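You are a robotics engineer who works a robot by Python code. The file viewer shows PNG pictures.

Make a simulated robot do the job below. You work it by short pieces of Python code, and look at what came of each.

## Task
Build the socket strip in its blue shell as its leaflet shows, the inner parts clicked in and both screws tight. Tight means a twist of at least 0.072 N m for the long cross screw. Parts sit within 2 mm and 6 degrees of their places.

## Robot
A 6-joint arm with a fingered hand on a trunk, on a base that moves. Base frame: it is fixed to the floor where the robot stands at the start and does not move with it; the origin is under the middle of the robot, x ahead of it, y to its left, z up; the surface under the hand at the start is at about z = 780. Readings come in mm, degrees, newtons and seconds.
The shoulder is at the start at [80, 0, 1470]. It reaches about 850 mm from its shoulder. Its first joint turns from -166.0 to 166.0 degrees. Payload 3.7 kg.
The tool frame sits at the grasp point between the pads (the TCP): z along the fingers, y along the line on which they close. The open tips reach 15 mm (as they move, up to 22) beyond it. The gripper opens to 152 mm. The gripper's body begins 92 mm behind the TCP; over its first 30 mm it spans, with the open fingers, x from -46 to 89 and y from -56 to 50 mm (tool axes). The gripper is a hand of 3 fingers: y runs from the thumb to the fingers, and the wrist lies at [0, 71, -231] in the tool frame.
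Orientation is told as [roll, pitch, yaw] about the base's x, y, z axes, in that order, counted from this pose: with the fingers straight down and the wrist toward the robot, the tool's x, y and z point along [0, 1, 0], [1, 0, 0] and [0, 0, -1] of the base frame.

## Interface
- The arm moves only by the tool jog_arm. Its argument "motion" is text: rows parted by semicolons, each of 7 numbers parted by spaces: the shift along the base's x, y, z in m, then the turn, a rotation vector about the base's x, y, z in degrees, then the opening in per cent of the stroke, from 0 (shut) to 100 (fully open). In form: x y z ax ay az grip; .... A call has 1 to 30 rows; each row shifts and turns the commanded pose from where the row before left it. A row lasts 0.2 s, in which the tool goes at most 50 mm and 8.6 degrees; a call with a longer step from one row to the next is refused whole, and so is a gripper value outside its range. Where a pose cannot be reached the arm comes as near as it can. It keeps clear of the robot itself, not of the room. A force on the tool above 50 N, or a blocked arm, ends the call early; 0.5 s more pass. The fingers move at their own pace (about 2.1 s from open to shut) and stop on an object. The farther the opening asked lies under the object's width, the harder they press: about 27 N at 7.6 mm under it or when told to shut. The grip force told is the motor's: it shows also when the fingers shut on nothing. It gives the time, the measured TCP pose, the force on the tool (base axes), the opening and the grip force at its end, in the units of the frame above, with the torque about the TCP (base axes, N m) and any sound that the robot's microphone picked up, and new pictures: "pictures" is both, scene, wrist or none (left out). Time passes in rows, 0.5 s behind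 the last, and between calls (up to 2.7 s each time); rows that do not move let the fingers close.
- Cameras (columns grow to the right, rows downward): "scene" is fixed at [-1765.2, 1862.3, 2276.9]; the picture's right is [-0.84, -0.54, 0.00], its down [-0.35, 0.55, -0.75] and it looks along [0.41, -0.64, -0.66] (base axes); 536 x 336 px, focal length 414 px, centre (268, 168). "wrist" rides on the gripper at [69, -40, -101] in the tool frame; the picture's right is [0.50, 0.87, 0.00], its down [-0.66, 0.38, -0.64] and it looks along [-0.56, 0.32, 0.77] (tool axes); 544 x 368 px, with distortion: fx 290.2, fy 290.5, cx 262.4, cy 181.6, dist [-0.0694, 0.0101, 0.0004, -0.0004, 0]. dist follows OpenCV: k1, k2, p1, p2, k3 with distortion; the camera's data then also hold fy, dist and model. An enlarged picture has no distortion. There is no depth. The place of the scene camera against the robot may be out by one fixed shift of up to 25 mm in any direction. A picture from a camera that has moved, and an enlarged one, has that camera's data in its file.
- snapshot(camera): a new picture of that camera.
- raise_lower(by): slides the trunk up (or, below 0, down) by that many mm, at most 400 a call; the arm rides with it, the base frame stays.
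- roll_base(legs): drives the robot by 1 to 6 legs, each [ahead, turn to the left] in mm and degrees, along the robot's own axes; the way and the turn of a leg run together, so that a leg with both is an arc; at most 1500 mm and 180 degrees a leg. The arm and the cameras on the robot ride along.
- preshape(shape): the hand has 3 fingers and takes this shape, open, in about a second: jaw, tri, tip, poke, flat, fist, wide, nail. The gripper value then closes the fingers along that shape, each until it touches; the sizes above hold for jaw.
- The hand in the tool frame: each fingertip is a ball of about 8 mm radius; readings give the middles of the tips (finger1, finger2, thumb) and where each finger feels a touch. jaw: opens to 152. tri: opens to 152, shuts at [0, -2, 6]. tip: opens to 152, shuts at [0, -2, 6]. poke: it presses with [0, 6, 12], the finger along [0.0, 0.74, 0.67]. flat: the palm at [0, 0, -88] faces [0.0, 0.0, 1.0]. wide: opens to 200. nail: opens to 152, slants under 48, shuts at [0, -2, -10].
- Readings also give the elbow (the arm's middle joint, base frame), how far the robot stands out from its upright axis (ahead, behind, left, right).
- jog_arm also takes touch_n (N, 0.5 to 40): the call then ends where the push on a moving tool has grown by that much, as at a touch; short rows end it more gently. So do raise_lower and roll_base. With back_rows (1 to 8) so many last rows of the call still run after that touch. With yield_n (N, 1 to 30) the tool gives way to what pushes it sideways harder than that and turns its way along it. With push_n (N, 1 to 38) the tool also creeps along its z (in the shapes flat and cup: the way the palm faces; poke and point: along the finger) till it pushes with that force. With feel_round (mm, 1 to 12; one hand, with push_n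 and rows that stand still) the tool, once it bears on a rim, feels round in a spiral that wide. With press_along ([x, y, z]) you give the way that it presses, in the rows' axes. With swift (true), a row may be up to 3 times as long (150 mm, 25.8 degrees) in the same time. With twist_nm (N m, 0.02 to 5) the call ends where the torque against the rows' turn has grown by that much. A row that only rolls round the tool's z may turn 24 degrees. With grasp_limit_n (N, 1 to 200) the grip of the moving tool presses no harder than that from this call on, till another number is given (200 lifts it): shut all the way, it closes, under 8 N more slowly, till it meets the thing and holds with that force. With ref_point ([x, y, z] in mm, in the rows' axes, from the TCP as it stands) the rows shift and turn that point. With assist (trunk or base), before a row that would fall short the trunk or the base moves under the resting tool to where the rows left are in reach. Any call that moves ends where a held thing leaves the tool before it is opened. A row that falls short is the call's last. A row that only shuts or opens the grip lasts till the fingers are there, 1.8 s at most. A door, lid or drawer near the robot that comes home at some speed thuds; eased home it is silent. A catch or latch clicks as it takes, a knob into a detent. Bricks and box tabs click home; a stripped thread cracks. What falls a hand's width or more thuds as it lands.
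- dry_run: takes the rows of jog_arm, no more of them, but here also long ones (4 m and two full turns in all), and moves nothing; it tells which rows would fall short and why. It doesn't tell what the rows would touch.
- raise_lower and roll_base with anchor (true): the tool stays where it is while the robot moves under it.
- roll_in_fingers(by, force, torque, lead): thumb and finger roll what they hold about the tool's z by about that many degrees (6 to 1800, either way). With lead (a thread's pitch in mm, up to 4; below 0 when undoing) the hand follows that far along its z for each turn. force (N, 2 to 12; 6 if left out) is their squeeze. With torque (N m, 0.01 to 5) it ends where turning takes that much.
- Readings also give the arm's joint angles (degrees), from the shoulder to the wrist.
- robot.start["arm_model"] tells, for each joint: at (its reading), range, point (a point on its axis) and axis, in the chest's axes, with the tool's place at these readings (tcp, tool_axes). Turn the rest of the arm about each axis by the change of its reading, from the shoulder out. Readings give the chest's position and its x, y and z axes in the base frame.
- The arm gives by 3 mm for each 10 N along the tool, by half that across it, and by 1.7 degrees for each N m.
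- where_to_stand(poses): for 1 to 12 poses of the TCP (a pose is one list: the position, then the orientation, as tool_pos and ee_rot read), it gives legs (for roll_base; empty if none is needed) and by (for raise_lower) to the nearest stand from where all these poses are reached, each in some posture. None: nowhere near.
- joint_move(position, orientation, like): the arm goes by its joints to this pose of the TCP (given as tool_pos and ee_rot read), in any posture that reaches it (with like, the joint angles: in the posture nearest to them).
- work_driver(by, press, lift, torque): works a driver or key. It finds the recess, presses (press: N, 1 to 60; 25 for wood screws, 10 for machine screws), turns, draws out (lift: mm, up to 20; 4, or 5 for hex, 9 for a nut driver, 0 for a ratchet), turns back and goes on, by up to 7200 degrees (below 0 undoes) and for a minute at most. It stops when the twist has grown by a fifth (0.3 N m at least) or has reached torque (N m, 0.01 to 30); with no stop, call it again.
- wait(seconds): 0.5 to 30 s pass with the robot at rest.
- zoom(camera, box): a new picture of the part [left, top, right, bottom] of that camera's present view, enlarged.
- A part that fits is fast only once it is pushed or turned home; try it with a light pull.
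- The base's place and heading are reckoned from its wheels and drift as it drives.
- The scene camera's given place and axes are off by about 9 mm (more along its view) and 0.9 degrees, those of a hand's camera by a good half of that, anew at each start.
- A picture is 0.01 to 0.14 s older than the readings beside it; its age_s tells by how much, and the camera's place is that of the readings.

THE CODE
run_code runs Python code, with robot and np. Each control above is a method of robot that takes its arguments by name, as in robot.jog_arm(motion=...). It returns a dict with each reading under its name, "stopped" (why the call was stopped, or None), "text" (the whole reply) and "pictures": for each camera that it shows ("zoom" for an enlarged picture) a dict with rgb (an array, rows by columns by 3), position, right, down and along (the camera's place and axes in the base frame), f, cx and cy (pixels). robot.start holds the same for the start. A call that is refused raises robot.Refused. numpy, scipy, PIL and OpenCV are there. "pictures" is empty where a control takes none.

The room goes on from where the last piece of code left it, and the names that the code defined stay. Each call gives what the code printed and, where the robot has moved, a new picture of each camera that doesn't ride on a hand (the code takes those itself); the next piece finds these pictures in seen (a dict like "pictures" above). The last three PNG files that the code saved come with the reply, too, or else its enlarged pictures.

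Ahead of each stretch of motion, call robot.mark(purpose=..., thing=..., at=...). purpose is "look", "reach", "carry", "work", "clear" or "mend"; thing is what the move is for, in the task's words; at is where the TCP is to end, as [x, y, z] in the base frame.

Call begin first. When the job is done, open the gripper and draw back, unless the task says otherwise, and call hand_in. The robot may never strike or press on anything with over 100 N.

Request:
begin()

```text
The code runs in /workdir/runs/start0.
time_s: 0.0
tool_pos: [324.3, -24.5, 798.0]
ee_rot: [0.0, 0.2, -0.1]
force: [0.2, -0.8, -1.0]
ft_torque: [0.01, 0.0, -0.02]
grip_width: 152.1
grip_force: 0.1
shape: jaw
fingertips: [[72.7, 41.9, 6.5], [-73.1, 41.9, 6.0], [-0.5, -83.5, 6.1]]
joint angles: [4.3, 7.3, 0.0, 66.2, -3.0, -113.6, -4.4]
elbow: [159.0, -5.4, 1132.4]
trunk travel left (down, up): [-830.0, 10.0]
robot x, y, heading: [2.0, -1.8, -0.1]
stands out: [449.0, 268.0, 304.0, 304.0]
chest position: [-2.6, -0.0, 1469.3]
chest axes: [[1.0, -0.0004, 0.0018], [0.0004, 1.0, 0.0001], [-0.0018, -0.0001, 1.0]]
at 0 s; pictures: scene
```

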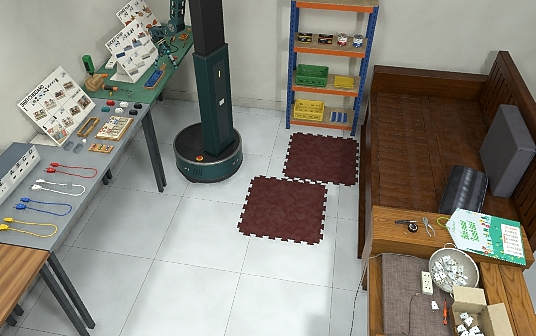

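```python
from PIL import Image
import json
print(robot.start.keys())
print(robot.start['arm_model'])
def save(p,name,scale=1):
    im=Image.fromarray(p['rgb'].astype(np.uint8))
    if scale!=1: im=im.resize((int(im.width*scale),int(im.height*scale)),Image.LANCZOS)
    im.save(name)
def info(p): return {k:(np.round(v,4).tolist() if not isinstance(v,str) and v is not None else v) for k,v in p.items() if k!='rgb'}
r=robot.snapshot(camera='wrist'); w=r['pictures']['wrist']; save(w,'w0.png',2); print(info(w))
r=robot.zoom(camera='scene',box=[70,0,230,110]); z=r['pictures']['zoom']; save(z,'z0.png'); print(info(z), z['rgb'].shape)
r=robot.zoom(camera='scene',box=[0,55,170,190]); z=r['pictures']['zoom']; save(z,'z1.png'); print(info(z), z['rgb'].shape)
```

```text
dict_keys(['stopped', 'text', 'time_s', 'tool_pos', 'ee_rot', 'force', 'ft_torque', 'grip_width', 'grip_force', 'shape', 'fingertips', 'joint angles', 'elbow', 'trunk travel left (down, up)', 'robot x, y, heading', 'stands out', 'chest position', 'chest axes', 'pictures', 'arm_model'])
{'at': [4.28, 7.29, 0.0, 66.17, -3.03, -113.62, -4.39], 'range': [[-164.0, 164.0], [-66.0, 124.0], [0.0, 0.0], [2.0, 147.0], [-164.0, 164.0], [-115.0, 55.0], [-172.0, 172.0]], 'point': [[82.6, 0.1, 98.2], [82.4, 0.1, -0.1], [95.2, -0.9, -101.7], [159.7, -5.7, -334.3], [229.7, -11.0, -391.9], [399.7, -23.7, -442.9], [354.3, -23.7, -496.2]], 'axis': [[-0.0018, -0.0001, -1.0], [-0.0746, -0.9972, 0.0002], [0.0, 0.0, 0.0], [-0.0746, -0.9972, 0.0002], [0.9554, -0.0715, -0.2864], [-0.0593, -0.9969, 0.0509], [-0.6477, -0.0003, -0.7619]], 'slides': [False, False, False, False, False, False, False], 'tcp': [327.5, -23.9, -673.0], 'tool_axes': [[0.001, 1.0, -0.0013], [1.0, -0.001, -0.0065], [-0.0065, -0.0013, -1.0]]}
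{'position': [284.7, 45.0, 898.7], 'right': [0.8669, 0.4984, -0.001], 'down': [0.3823, -0.6637, 0.6429], 'along': [0.3198, -0.5577, -0.7659], 'f': 290.2, 'cx': 262.4, 'cy': 181.6, 'fy': 290.5, 'dist': [-0.0694, 0.0101, 0.0004, -0.0004, 0.0], 'model': 'radial', 'age_s': 0.08}
{'position': [-1765.2, 1862.3, 2276.9], 'right': [-0.8421, -0.5394, 0.0], 'down': [-0.3541, 0.5529, -0.7543], 'along': [0.4069, -0.6352, -0.6565], 'f': 1263.4, 'cx': 628.4, 'cy': 513.2, 'age_s': 0.096} (336, 536, 3)
{'position': [-1765.2, 1862.3, 2276.9], 'right': [-0.8421, -0.5394, 0.0], 'down': [-0.3541, 0.5529, -0.7543], 'along': [0.4069, -0.6352, -0.6565], 'f': 1029.4, 'cx': 667.0, 'cy': 281.2, 'age_s': 0.096} (336, 536, 3)
at 0 s; pictures: w0.png, z0.png, z1.png
```

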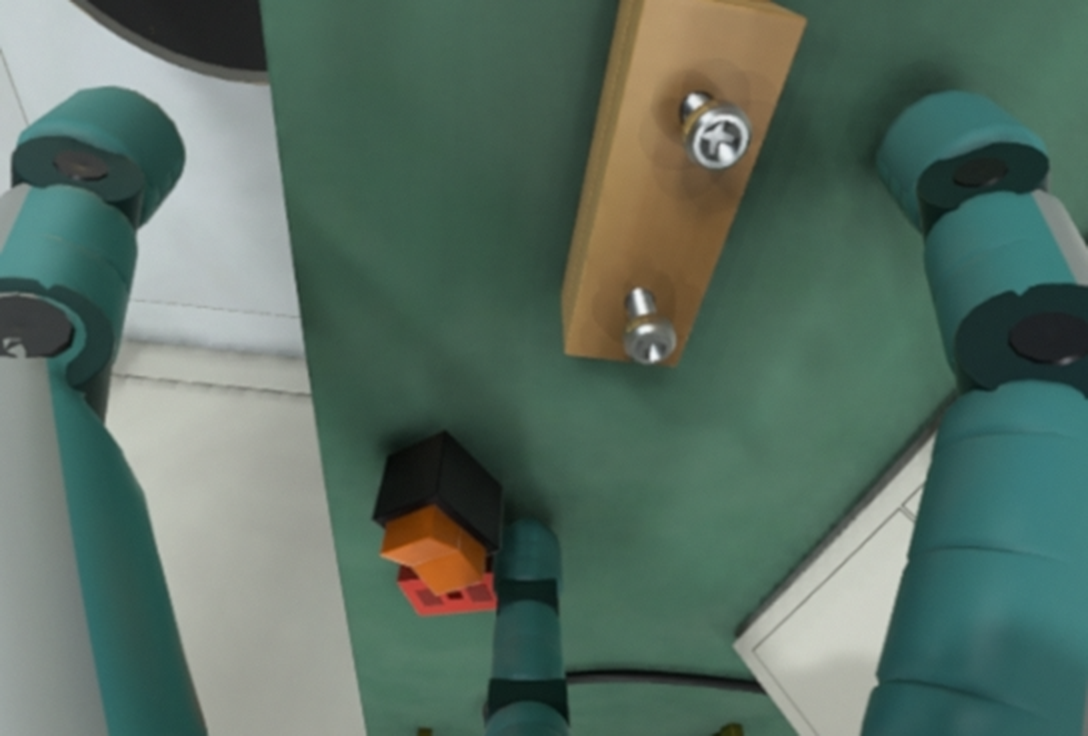

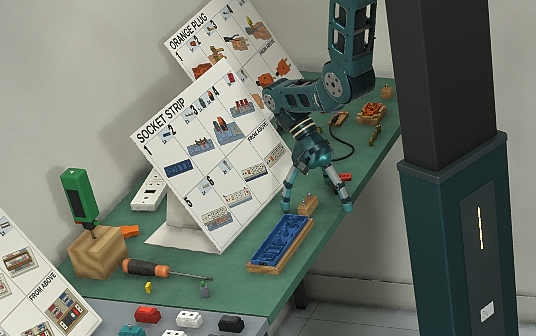

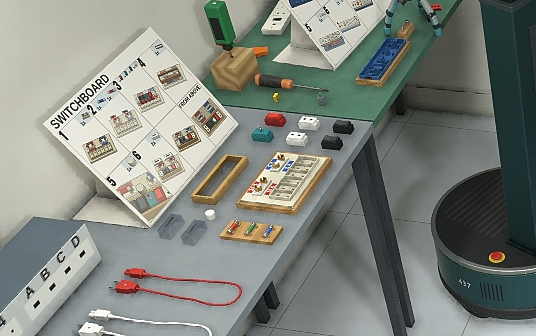

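```python
def zoom(cam,box,name,scale=2):
    r=robot.zoom(camera=cam,box=box); z=r['pictures']['zoom']; save(z,name,scale); return z
z=zoom('scene',[102,17,172,85],'z0.png',3); print(z['rgb'].shape, z['f'])
z=zoom('scene',[135,45,190,95],'z1.png',3); print(z['rgb'].shape, z['f'])
z=zoom('scene',[75,45,155,105],'z2.png',3); print(z['rgb'].shape, z['f'])
```

```text
(336, 536, 3) 2043.8
(336, 536, 3) 2779.5
(336, 536, 3) 2316.3
at 0 s; pictures: z0.png, z1.png, z2.png
```

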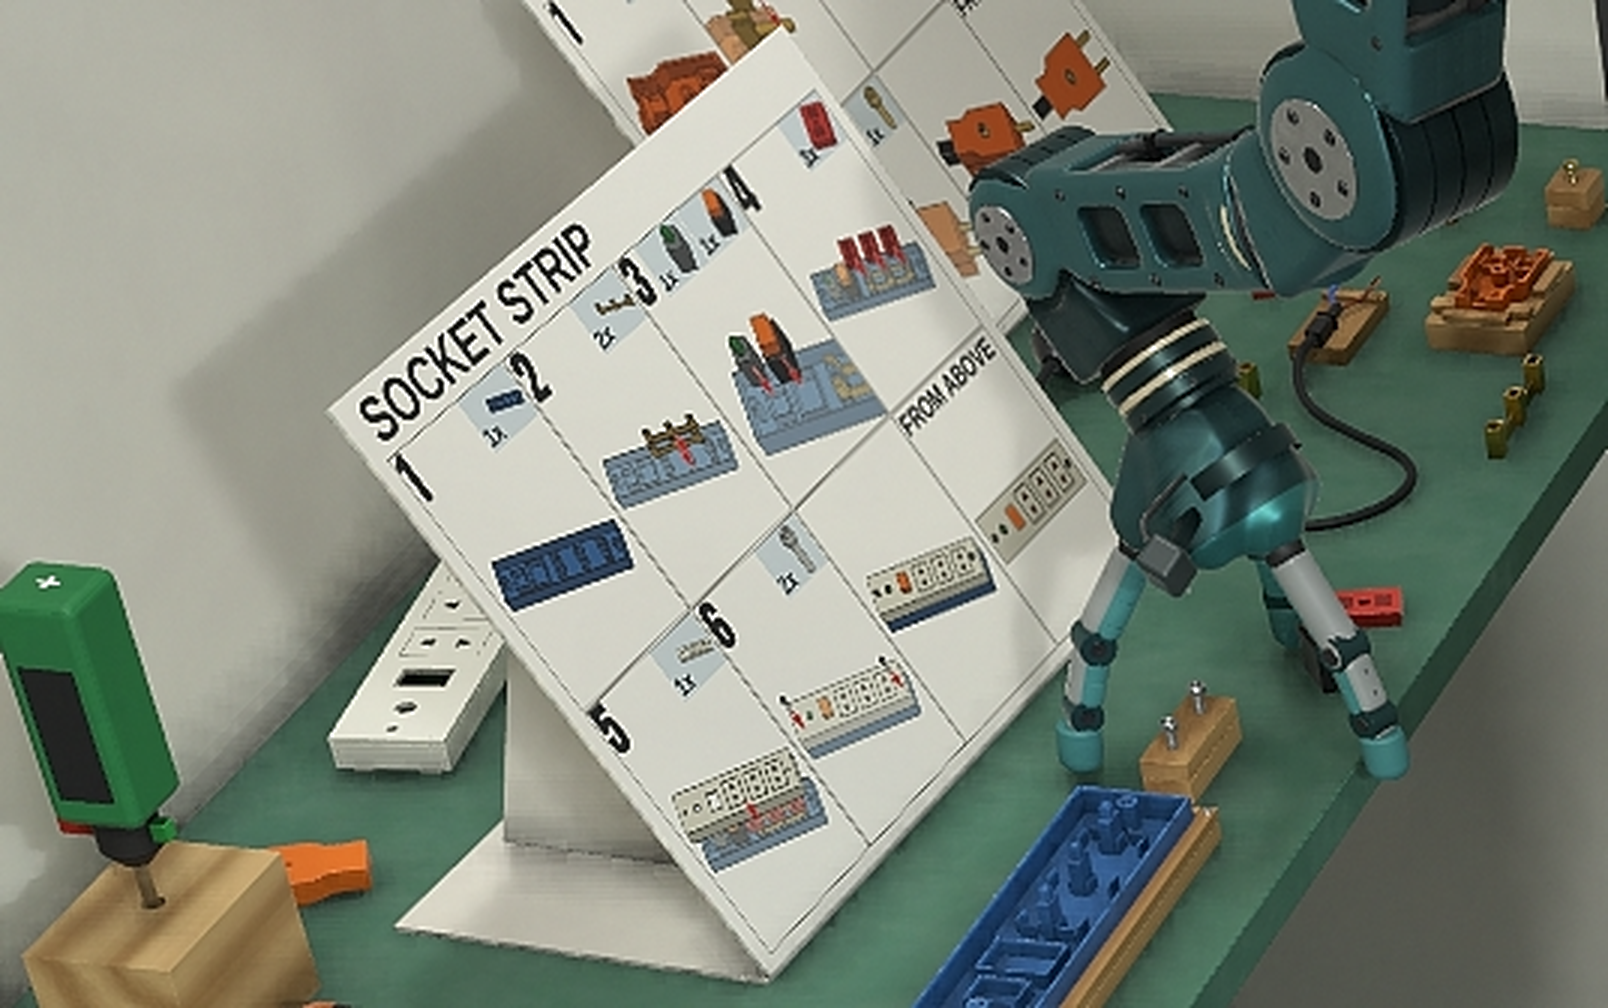

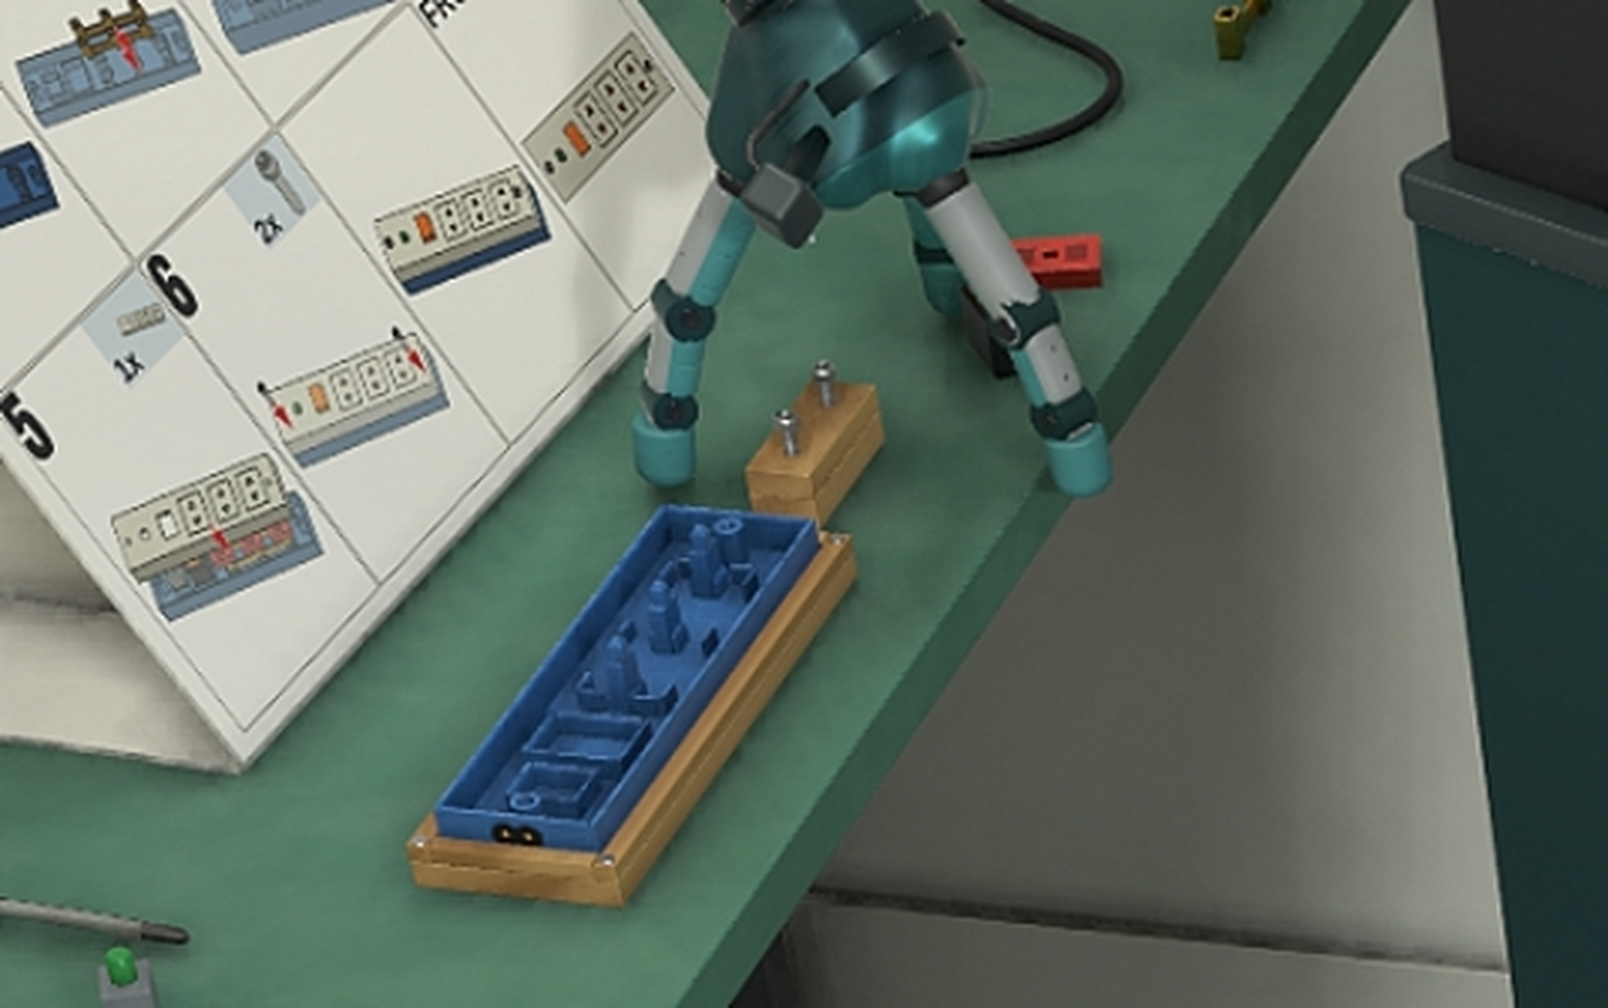

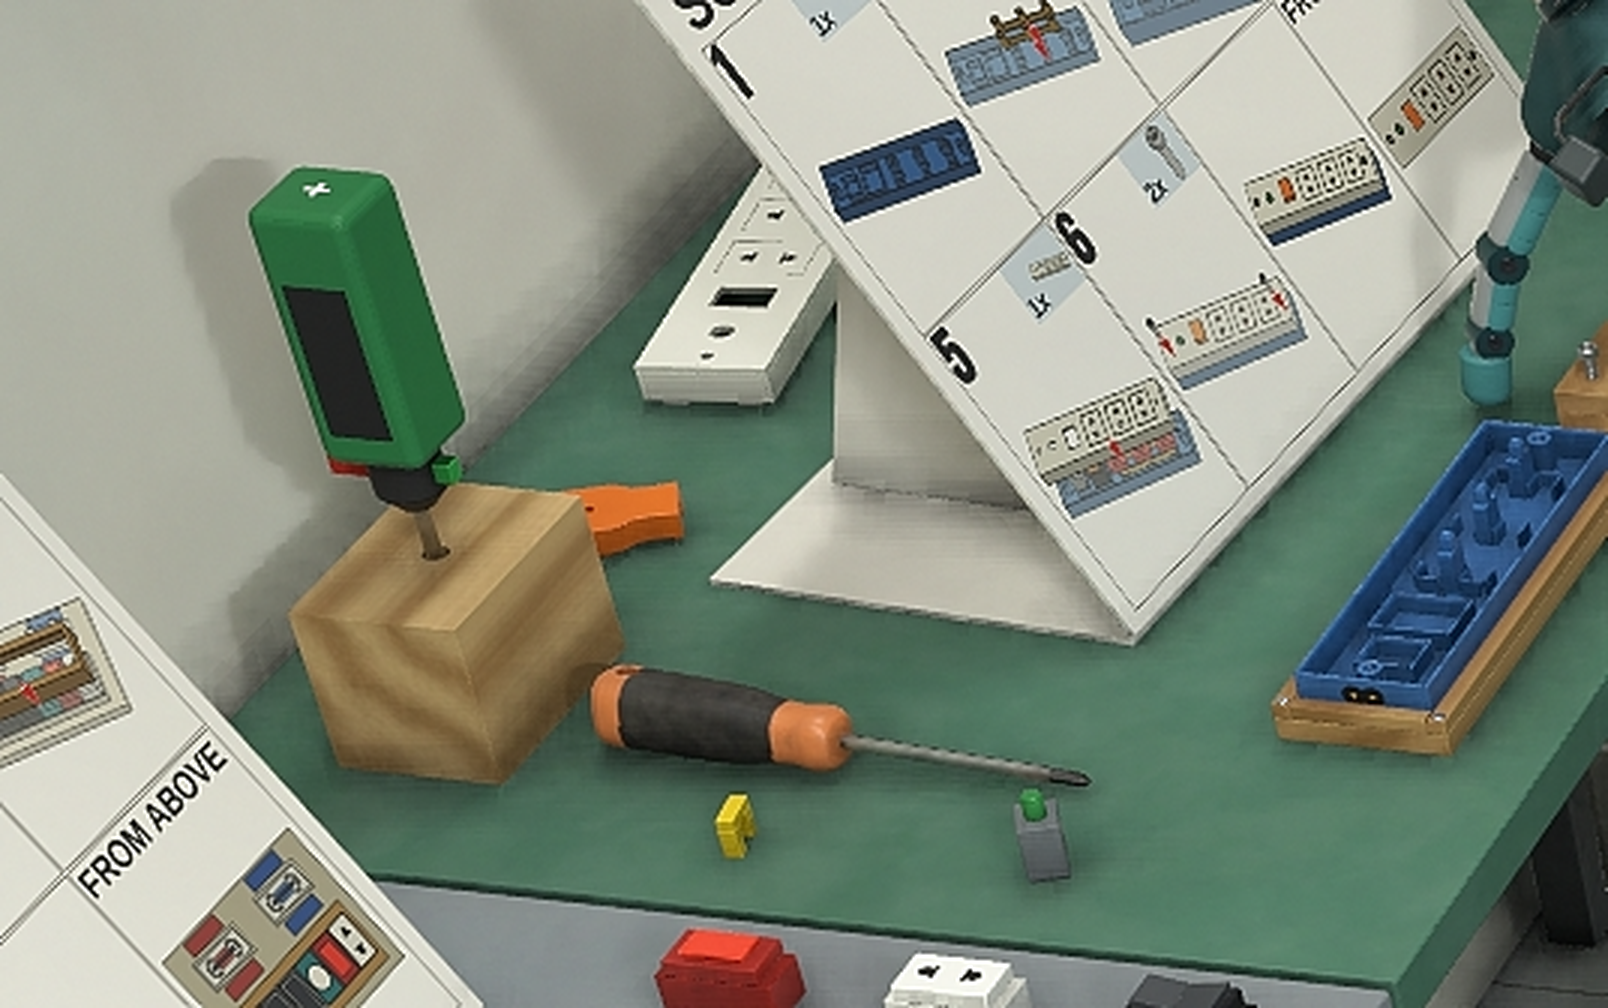

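```python
z=zoom('scene',[115,20,150,48],'z0.png',3); print(z['rgb'].shape, z['f'])
z=zoom('scene',[150,15,200,55],'z1.png',3); print(z['rgb'].shape, z['f'])
z=zoom('scene',[115,0,175,35],'z2.png',3); print(z['rgb'].shape, z['f'])
```

```text
(336, 536, 3) 4963.4
(336, 536, 3) 3474.4
(336, 536, 3) 3695.0
at 0 s; pictures: z0.png, z1.png, z2.png
```

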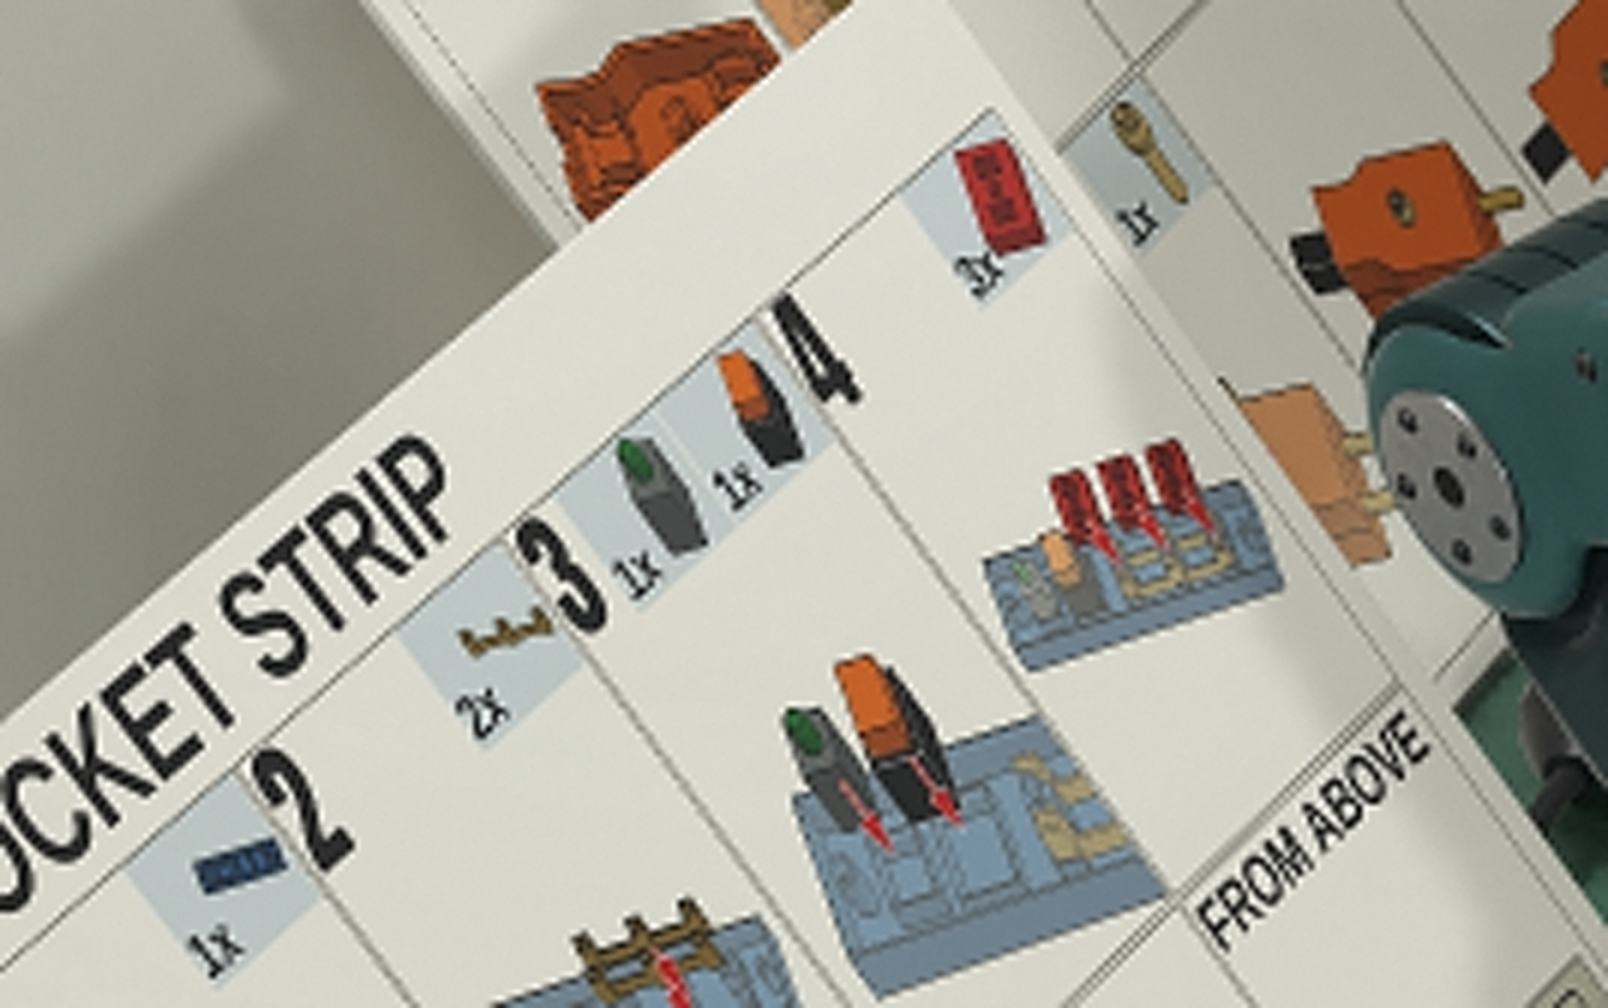

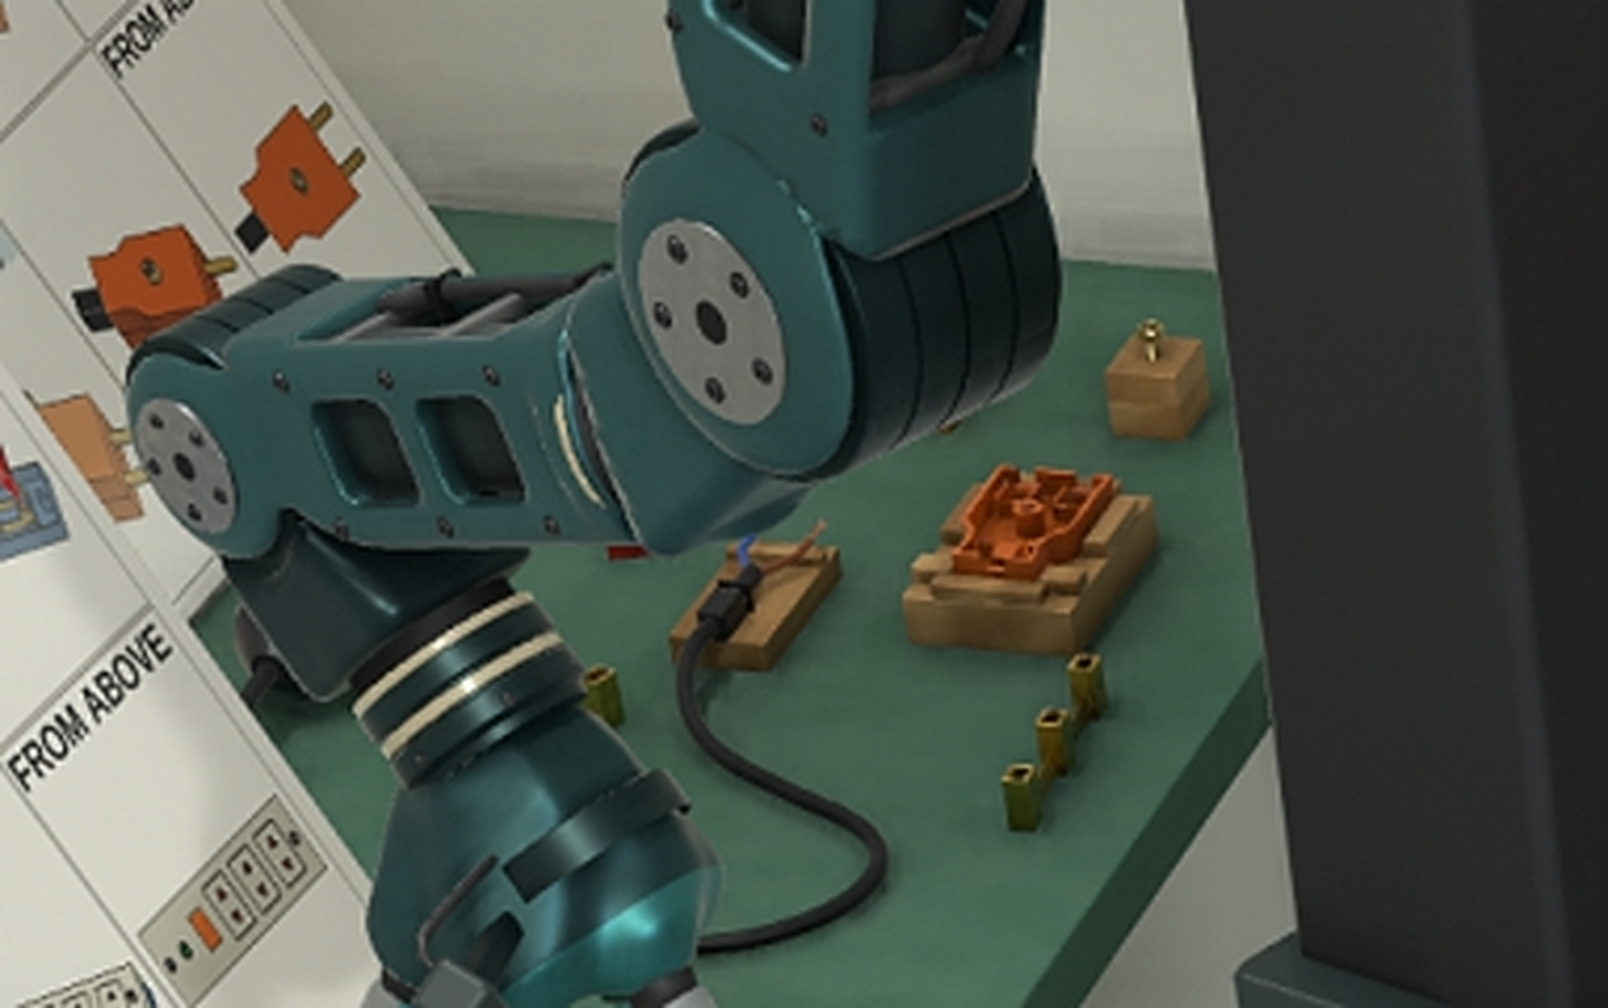

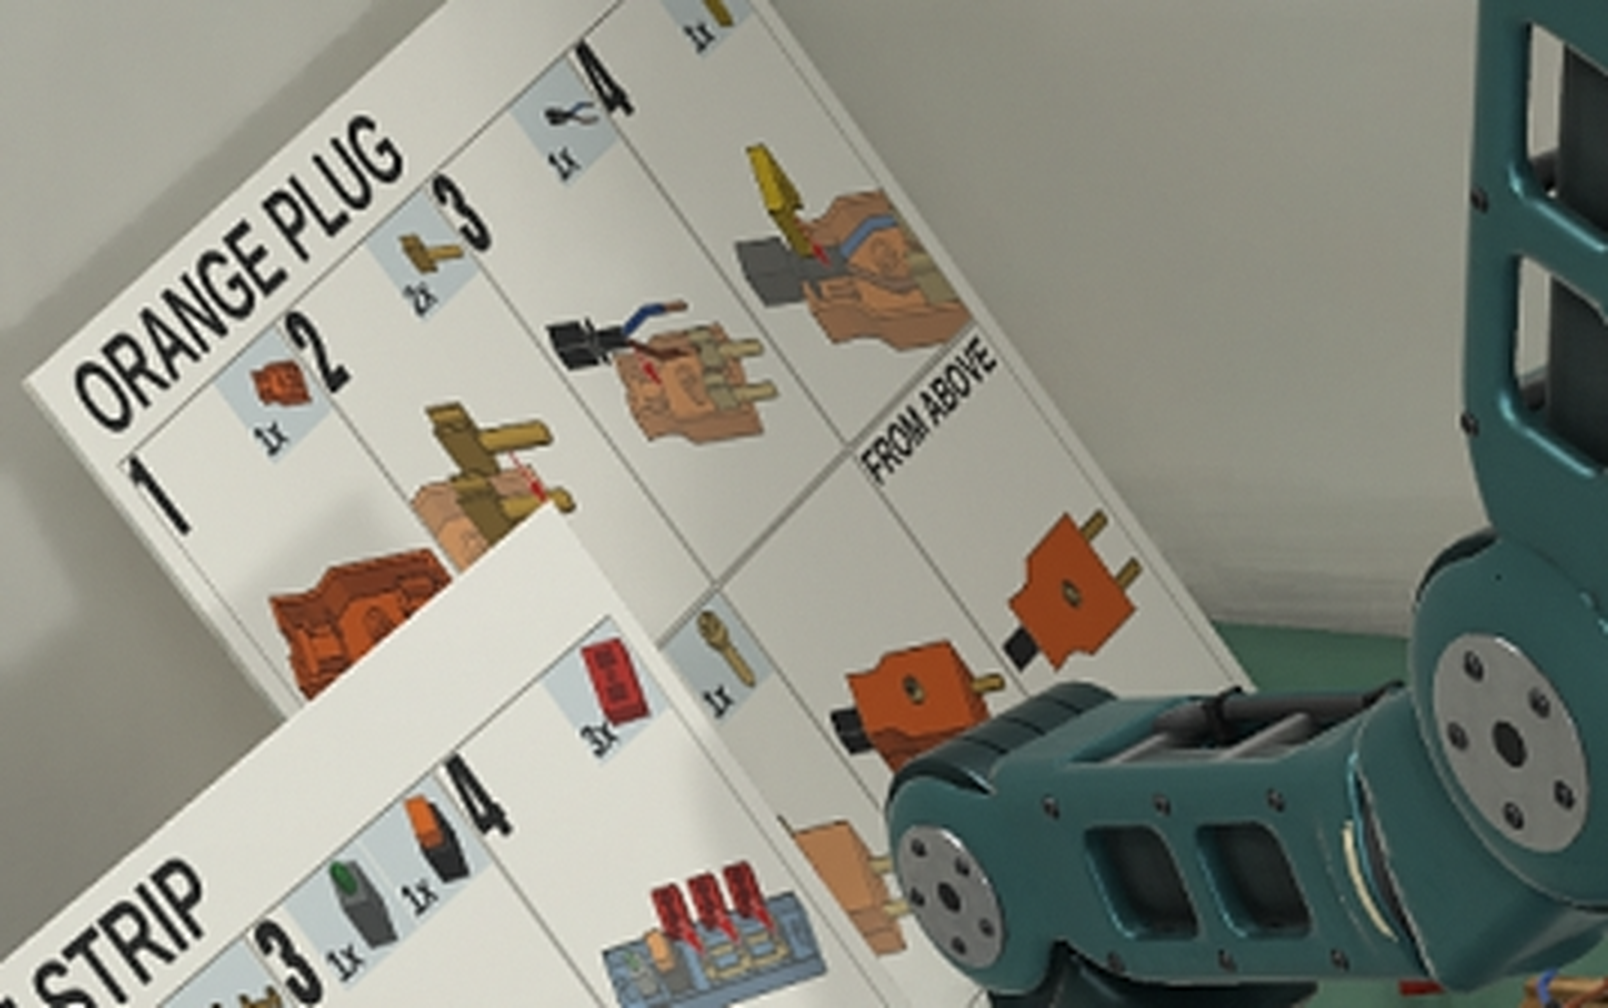

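```python
import cv2
from scipy.spatial.transform import Rotation as Rot
def ray(p,u,v):
    if 'dist' in p and p['dist'] is not None and np.any(np.array(p['dist'])!=0):
        K=np.array([[p['f'],0,p['cx']],[0,p.get('fy',p['f']),p['cy']],[0,0,1.]])
        xy=cv2.undistortPoints(np.array([[[u,v]]],float),K,np.array(p['dist'],float))[0,0]
    else: xy=np.array([(u-p['cx'])/p['f'],(v-p['cy'])/p.get('fy',p['f'])])
    d=np.array(p['right'])*xy[0]+np.array(p['down'])*xy[1]+np.array(p['along'])
    return np.array(p['position'],float),d/np.linalg.norm(d)
def onz(p,u,v,z,s=1):
    o,d=ray(p,(u+.5)/s-.5,(v+.5)/s-.5); return o+d*(z-o[2])/d[2]
def proj(p,X,s=1):
    X=np.atleast_2d(np.array(X,float))-np.array(p['position'])
    x=X@np.array(p['right']);y=X@np.array(p['down']);z=X@np.array(p['along'])
    x=x/z;y=y/z
    if 'dist' in p and p['dist'] is not None:
        k1,k2,p1,p2,k3=p['dist']; r2=x*x+y*y; f=1+k1*r2+k2*r2*r2
        x,y=x*f+2*p1*x*y+p2*(r2+2*x*x), y*f+p1*(r2+2*y*y)+2*p2*x*y
    uv=np.c_[x*p['f']+p['cx'],y*p.get('fy',p['f'])+p['cy']]
    return (uv+.5)*s-.5
np.set_printoptions(precision=1,suppress=True,linewidth=160)
zA=robot.zoom(camera='scene',box=[102,17,172,85])['pictures']['zoom']
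zB=robot.zoom(camera='scene',box=[135,45,190,95])['pictures']['zoom']
zC=robot.zoom(camera='scene',box=[75,45,155,105])['pictures']['zoom']
zD=robot.zoom(camera='scene',box=[150,15,200,55])['pictures']['zoom']
for n,p,u,v,z in [('leaf near corner',zA,768,982,780),('leaf foot',zA,398,925,780),('leaf far',zA,1110,650,780),('cover c1',zA,335,770,780),('cover c2',zA,448,772,780),
 ('nest nl',zB,415,885,780),('nest nr',zB,622,905,780),('nest fr',zB,857,580,780),('shell nl',zB,437,808,805),('shell nr',zB,598,822,805),('shell fl',zB,662,505,805),('shell fr',zB,818,518,805),
 ('screwblk',zB,820,525,780),('screw1',zB,785,418,815),('screw2',zB,823,370,815),('shutter',zB,1100,286,780),('switch',zB,1000,375,780),('edge1',zB,680,1005,780),('edge2',zB,1390,0,780),
 ('lamp',zC,1050,878,780),('yellow',zC,735,855,780),('drv tip',zC,1088,780,783),('drv end',zC,595,705,793),('block c',zC,500,783,780),('block c2',zC,337,765,780),('block c3',zC,623,650,780),('bench corner',zC,1393,985,780),('bench back',zC,235,715,780),
 ('rail1 a',zD,1022,828,780),('rail1 c',zD,1090,712,780),('rail2',zD,605,725,780),('red2',zD,628,558,780),('plug nest',zD,1075,652,780),('cord',zD,880,865,783),('bench far',zD,1060,262,780),
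 ('tipA',zB,666,470,792),('tipB',zB,1080,478,792),('tipC',zB,940,300,792)]:
    print(n,onz(p,u,v,z,3))
print('wrist')
for n,u,v,z in [('scr1',718,138,815),('scr2',650,340,815),('edge',262,0,780),('edge',366,735,780),('leaf corner',735,645,785),('sw',445,435,780),('red',420,615,786)]:
    print(n,onz(w,u,v,z,2))
```

```text
leaf near corner [475.9 148.7 780. ]
leaf foot [671.3 207.3 780. ]
leaf far [ 584.2 -198.1  780. ]
cover c1 [824.4 114.4 780. ]
cover c2 [773.8  84.6 780. ]
nest nl [365.1 172.4 780. ]
nest nr [294.3 143.2 780. ]
nest fr [388.5 -74.7 780. ]
shell nl [361.5 158.6 805. ]
shell nr [307.2 135.3 805. ]
shell fl [453.1 -45.8 805. ]
shell fr [397.6 -69.5 805. ]
screwblk [429.8 -98.7 780. ]
screw1 [ 447.8 -107.3  815. ]
screw2 [ 462.8 -143.4  815. ]
shutter [ 474.2 -302.3  780. ]
switch [ 455.8 -225.1  780. ]
edge1 [229.7 181.1 780. ]
edge2 [ 548.9 -562.6  780. ]
lamp [361.6 303.1 780. ]
yellow [483.9 360.2 780. ]
drv tip [402.1 243.2 783. ]
drv end [607.5 322.5 793. ]
block c [611.  373.7 780. ]
block c2 [680.  400.7 780. ]
block c3 [655. 271. 780.]
bench corner [185.2 286.4 780. ]
bench back [749.9 396.7 780. ]
rail1 a [ 567.8 -485.1  780. ]
rail1 c [ 608.  -564.8  780. ]
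rail2 [ 737.7 -469.7  780. ]
red2 [ 823.8 -573.1  780. ]
plug nest [ 643.8 -598.1  780. ]
cord [ 583.6 -434.5  783. ]
bench far [ 869.9 -848.5  780. ]
tipA [491.  -83.6 792. ]
tipB [ 355.9 -162.6  792. ]
tipC [ 500.4 -242.5  792. ]
wrist
scr1 [322.6  34.7 815. ]
scr2 [336.6   0.3 815. ]
edge [250.7   9.  780. ]
edge [ 398.3 -350.7  780. ]
leaf corner [ 496.  -133.6  785. ]
sw [327.3 -77.5 780. ]
red [ 361.2 -174.3  786. ]
at 0 s; pictures: 012_zoom.png, 013_zoom.png, 014_zoom.png
```

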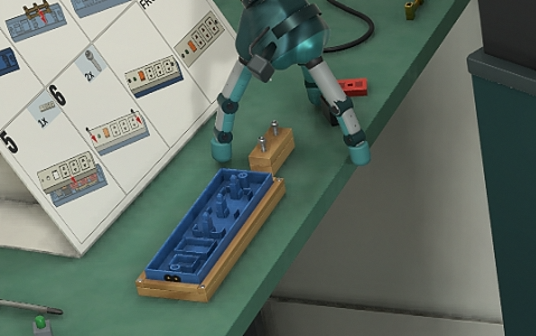

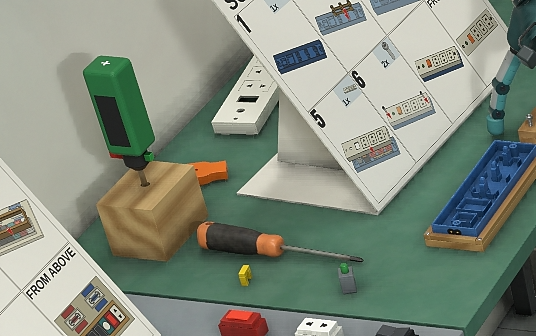

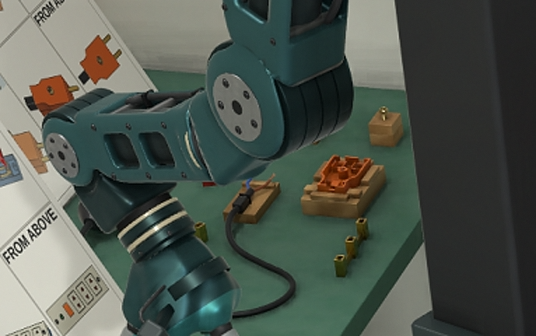

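```python
from scipy.optimize import least_squares
def corr(p,x):
    q=dict(p); R=Rot.from_rotvec(np.radians(x[:3])).as_matrix()
    for k in('right','down','along'): q[k]=R@np.array(p[k])
    q['position']=np.array(p['position'])+x[3:6]; return q
obs=[((366.2,48.2,792),(666,466),1),((240.8,-25,792),(1080,474),1),((366.2,-97.6,792),(941,294),2),((322.6,34.7,815),(785,418),4),((336.6,0.3,815),(823,370),4)]
def res(x):
    q=corr(zB,x); r=[]
    for X,uv,s in obs: r+=list((proj(q,X,3)[0]-uv)/(4*s))
    return np.r_[r,x[:3]/0.9,x[3:]/18]
sol=least_squares(res,np.zeros(6)); xs=sol.x; print(xs,res(xs))
P={}
for n,p,u,v,z in [('leaf near corner',zA,768,982,780),('leaf foot',zA,398,925,780),('leaf far',zA,1110,650,780),('cover c1',zA,335,770,780),('cover c2',zA,448,772,780),
 ('nest nl',zB,415,885,780),('nest nr',zB,622,905,780),('nest fr',zB,857,580,780),('shell nl',zB,437,808,805),('shell nr',zB,598,822,805),('shell fl',zB,662,505,805),('shell fr',zB,818,518,805),
 ('screwblk',zB,820,525,780),('screw1',zB,785,418,815),('screw2',zB,823,370,815),('shutter',zB,1100,286,780),('switch',zB,1000,375,780),('edge1',zB,680,1005,780),('edge2',zB,1390,0,780),
 ('lamp',zC,1050,878,780),('yellow',zC,735,855,780),('drv tip',zC,1088,780,783),('drv end',zC,595,705,793),('block c',zC,500,783,780),('block c2',zC,337,765,780),('block c3',zC,623,650,780),('bench corner',zC,1393,985,780),('bench back',zC,235,715,780),
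 ('rail1 a',zD,1022,828,780),('rail1 c',zD,1090,712,780),('rail2',zD,605,725,780),('red2',zD,628,558,780),('plug nest',zD,1075,652,780),('cord',zD,880,865,783),('bench far',zD,1060,262,780)]:
    P[n]=onz(corr(p,xs),u,v,z,3);print(n,P[n])
def tri(rays):
    A=np.zeros((3,3));b=np.zeros(3)
    for o,d in rays:
        M=np.eye(3)-np.outer(d,d);A+=M;b+=M@o
    X=np.linalg.solve(A,b); return X,[float(np.linalg.norm(np.cross(X-o,d))) for o,d in rays]
def rayS(p,u,v,s): return ray(p,(u+.5)/s-.5,(v+.5)/s-.5)
# heights of things above known ground points
def height(p,u,v,G,s=3):
    o,d=rayS(corr(p,xs),u,v,s); t=np.dot(np.array(G[:2])-o[:2],d[:2])/np.dot(d[:2],d[:2]); return o+t*d
print('leaf top', [onz(corr(zA,xs),328,410,z,3) for z in (950,1000,1050)])
print('leaf top2', [onz(corr(zA,xs),785,28,z,3) for z in (950,1000,1050)])
print('block top',height(zC,456,630,P['block c']))
r=robot.zoom(camera='scene',box=[130,40,270,200]); save(r['pictures']['zoom'],'z0.png',2)
r=robot.zoom(camera='wrist',box=[150,200,300,330]); save(r['pictures']['zoom'],'z1.png',2)
r=robot.zoom(camera='wrist',box=[270,20,420,200]); save(r['pictures']['zoom'],'z2.png',2)
```

```text
[  1.2   0.7  -0.   11.4   2.  -11.1] [ 0.9 -0.2 -1.3 -0.2  1.3  0.6 -0.6  0.3 -0.6  0.2  1.4  0.8 -0.   0.6  0.1 -0.6]
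leaf near corner [358.6 265.5 780. ]
leaf foot [542.5 322.6 780. ]
leaf far [449.1 -53.4 780. ]
cover c1 [681.8 238.5 780. ]
cover c2 [633.9 210.2 780. ]
nest nl [255.8 286.1 780. ]
nest nr [188.7 258.  780. ]
nest fr [270.8  57.3 780. ]
shell nl [250.6 274.1 805. ]
shell nr [199.2 251.7 805. ]
shell fl [330.2  86.  805. ]
shell fr [277.9  63.3 805. ]
screwblk [308.6  35.8 780. ]
screw1 [322.9  29.7 815. ]
screw2 [335.7  -3.3 815. ]
shutter [ 344.  -150.9  780. ]
switch [329.2 -80.3 780. ]
edge1 [129.2 292.4 780. ]
edge2 [ 405.6 -387.5  780. ]
lamp [256.1 407.9 780. ]
yellow [372.2 462.7 780. ]
drv tip [292.2 352.6 783. ]
drv end [485.9 429.3 793. ]
block c [491.4 476.9 780. ]
block c2 [556.8 502.9 780. ]
block c3 [529.3 381.7 780. ]
bench corner [ 90.1 390.1 780. ]
bench back [621.8 499.9 780. ]
rail1 a [ 425.4 -316.5  780. ]
rail1 c [ 460.2 -388.4  780. ]
rail2 [ 582.7 -299.4  780. ]
red2 [ 658.6 -391.9  780. ]
plug nest [ 492.1 -418.   780. ]
cord [ 441.3 -269.9  783. ]
bench far [ 691.8 -640.2  780. ]
leaf top [array([673. , 192.6, 950. ]), array([ 580.8,  256.1, 1000. ]), array([ 488.6,  319.7, 1050. ])]
leaf top2 [array([ 816.5, -238.5,  950. ]), array([ 718.8, -158.6, 1000. ]), array([ 621.2,  -78.7, 1050. ])]
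block top [490.4 475.2 848.7]
at 0 s; pictures: z0.png, z1.png, z2.png
```

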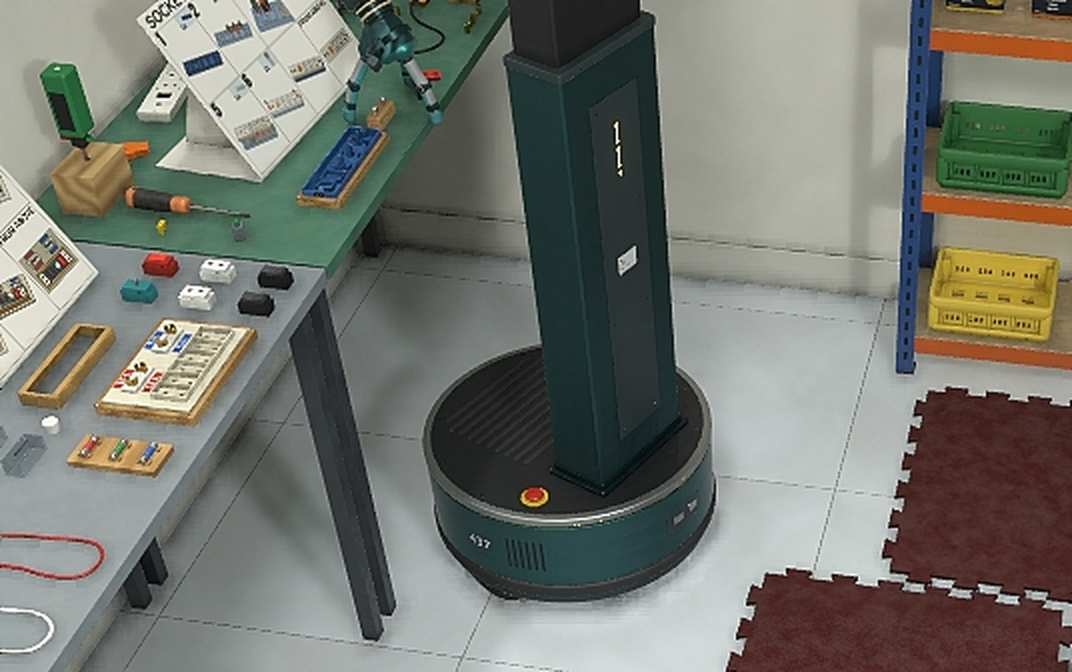

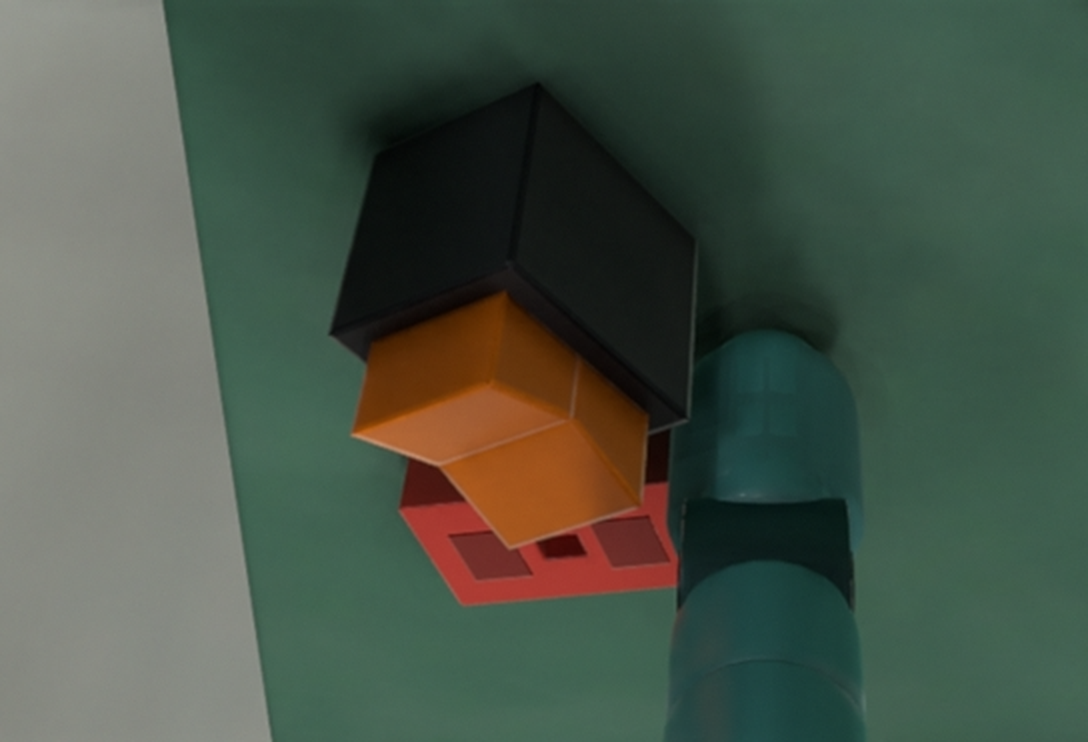

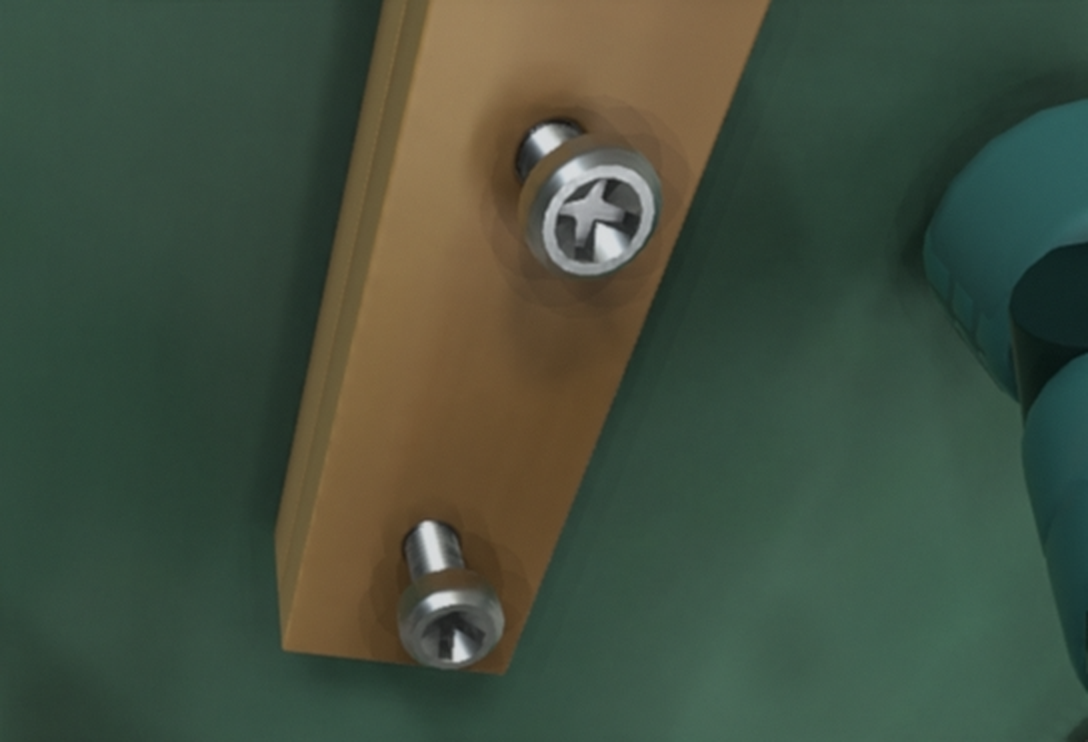

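```python
AM=robot.start['arm_model']
R0=np.array([[0,1,0],[1,0,0],[0,0,-1.]]).T
def R_of(rpy): return Rot.from_euler('xyz',rpy,degrees=True).as_matrix()@R0
def rpy_of(R): return Rot.from_matrix(R@R0.T).as_euler('xyz',degrees=True)
JI=[0,1,3,4,5,6]
AX=np.array(AM['axis']);PT=np.array(AM['point']);AT=np.array(AM['at']);RG=np.array(AM['range'])
TA=np.array(AM['tool_axes']).T; TA=Rot.from_matrix(TA).as_matrix()
def fk(q):
    R=np.eye(3);t=np.zeros(3);pts=[]
    for i in JI:
        pts.append(R@PT[i]+t)
        Ri=Rot.from_rotvec(AX[i]/np.linalg.norm(AX[i])*np.radians(q[i]-AT[i])).as_matrix()
        t=t+R@(PT[i]-Ri@PT[i]);R=R@Ri
    return R@np.array(AM['tcp'])+t,R@TA,np.array(pts)
def Rz(a): return Rot.from_euler('z',a,degrees=True).as_matrix()
def ik(pos,R,base=(0,0,0),cz=1469.3,q0=None):
    Rb=Rz(base[2]);tb=np.array([base[0],base[1],cz])+Rb@np.array([-2.6,0,0])
    p=Rb.T@(np.array(pos)-tb);Rr=Rb.T@R
    q0=np.array(AT if q0 is None else q0,float)
    def f(x):
        q=np.zeros(7);q[JI]=x;pp,RR,_=fk(q)
        return np.r_[pp-p,200*Rot.from_matrix(RR@Rr.T).as_rotvec()]
    s=least_squares(f,np.clip(q0[JI],RG[JI,0]+.01,RG[JI,1]-.01),bounds=(RG[JI,0],RG[JI,1]),max_nfev=60)
    q=np.zeros(7);q[JI]=s.x
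    return q,np.linalg.norm(s.fun),(Rb@fk(q)[2].T).T+tb
def ikall(pos,R,base,cz):
    out=[]
    az=np.degrees(np.arctan2(pos[1]-base[1],pos[0]-base[0]))-base[2]
    for q5,q6,q7 in[(0,-80,0),(0,-30,150),(0,-30,-150),(60,-60,90),(-60,-60,-90),(60,-60,-90),(-60,-60,90)]:
        q,e,pts=ik(pos,R,base,cz,[-az,20,0,60,q5,q6,q7])
        if e<1 and not any(np.abs(q-o[0]).max()<2 for o in out): out.append((q,pts))
    return out
print(ik([324.3,-24.5,798],R_of([0,.2,-.1])))
BH=22.3
eV=np.array([np.cos(np.radians(BH)),np.sin(np.radians(BH)),0]);eU=np.array([-eV[1],eV[0],0])
for n in P: print(n,round(P[n]@eV),round(P[n]@eU))
```

```text
(array([   4.5,    6.9,    0. ,   67.1,   -3.1, -114. ,   -4.6]), np.float64(8.34549352660016e-11), array([[  80. ,    0.1, 1567.5],
       [  79.8,    0.1, 1469.2],
       [ 154.8,   -5.8, 1134.5],
       [ 225.3,  -11.4, 1077.6],
       [ 395.8,  -24.7, 1028.3],
       [ 350.6,  -24.5,  974.9]]))
leaf near corner 433 110
leaf foot 624 93
leaf far 395 -220
cover c1 721 -38
cover c2 666 -46
nest nl 345 168
nest nr 272 167
nest fr 272 -50
shell nl 336 158
shell nr 280 157
shell fl 338 -46
shell fr 281 -47
screwblk 299 -84
screw1 310 -95
screw2 309 -130
shutter 261 -270
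switch 274 -199
edge1 231 222
edge2 228 -512
lamp 392 280
yellow 520 287
drv tip 404 215
drv end 612 213
block c 636 255
block c2 706 254
block c3 635 152
bench corner 231 327
bench back 765 227
rail1 a 273 -454
rail1 c 278 -534
rail2 426 -498
red2 461 -613
plug nest 297 -573
cord 306 -417
bench far 397 -855
at 0 s; pictures: none, as the robot has not moved
```

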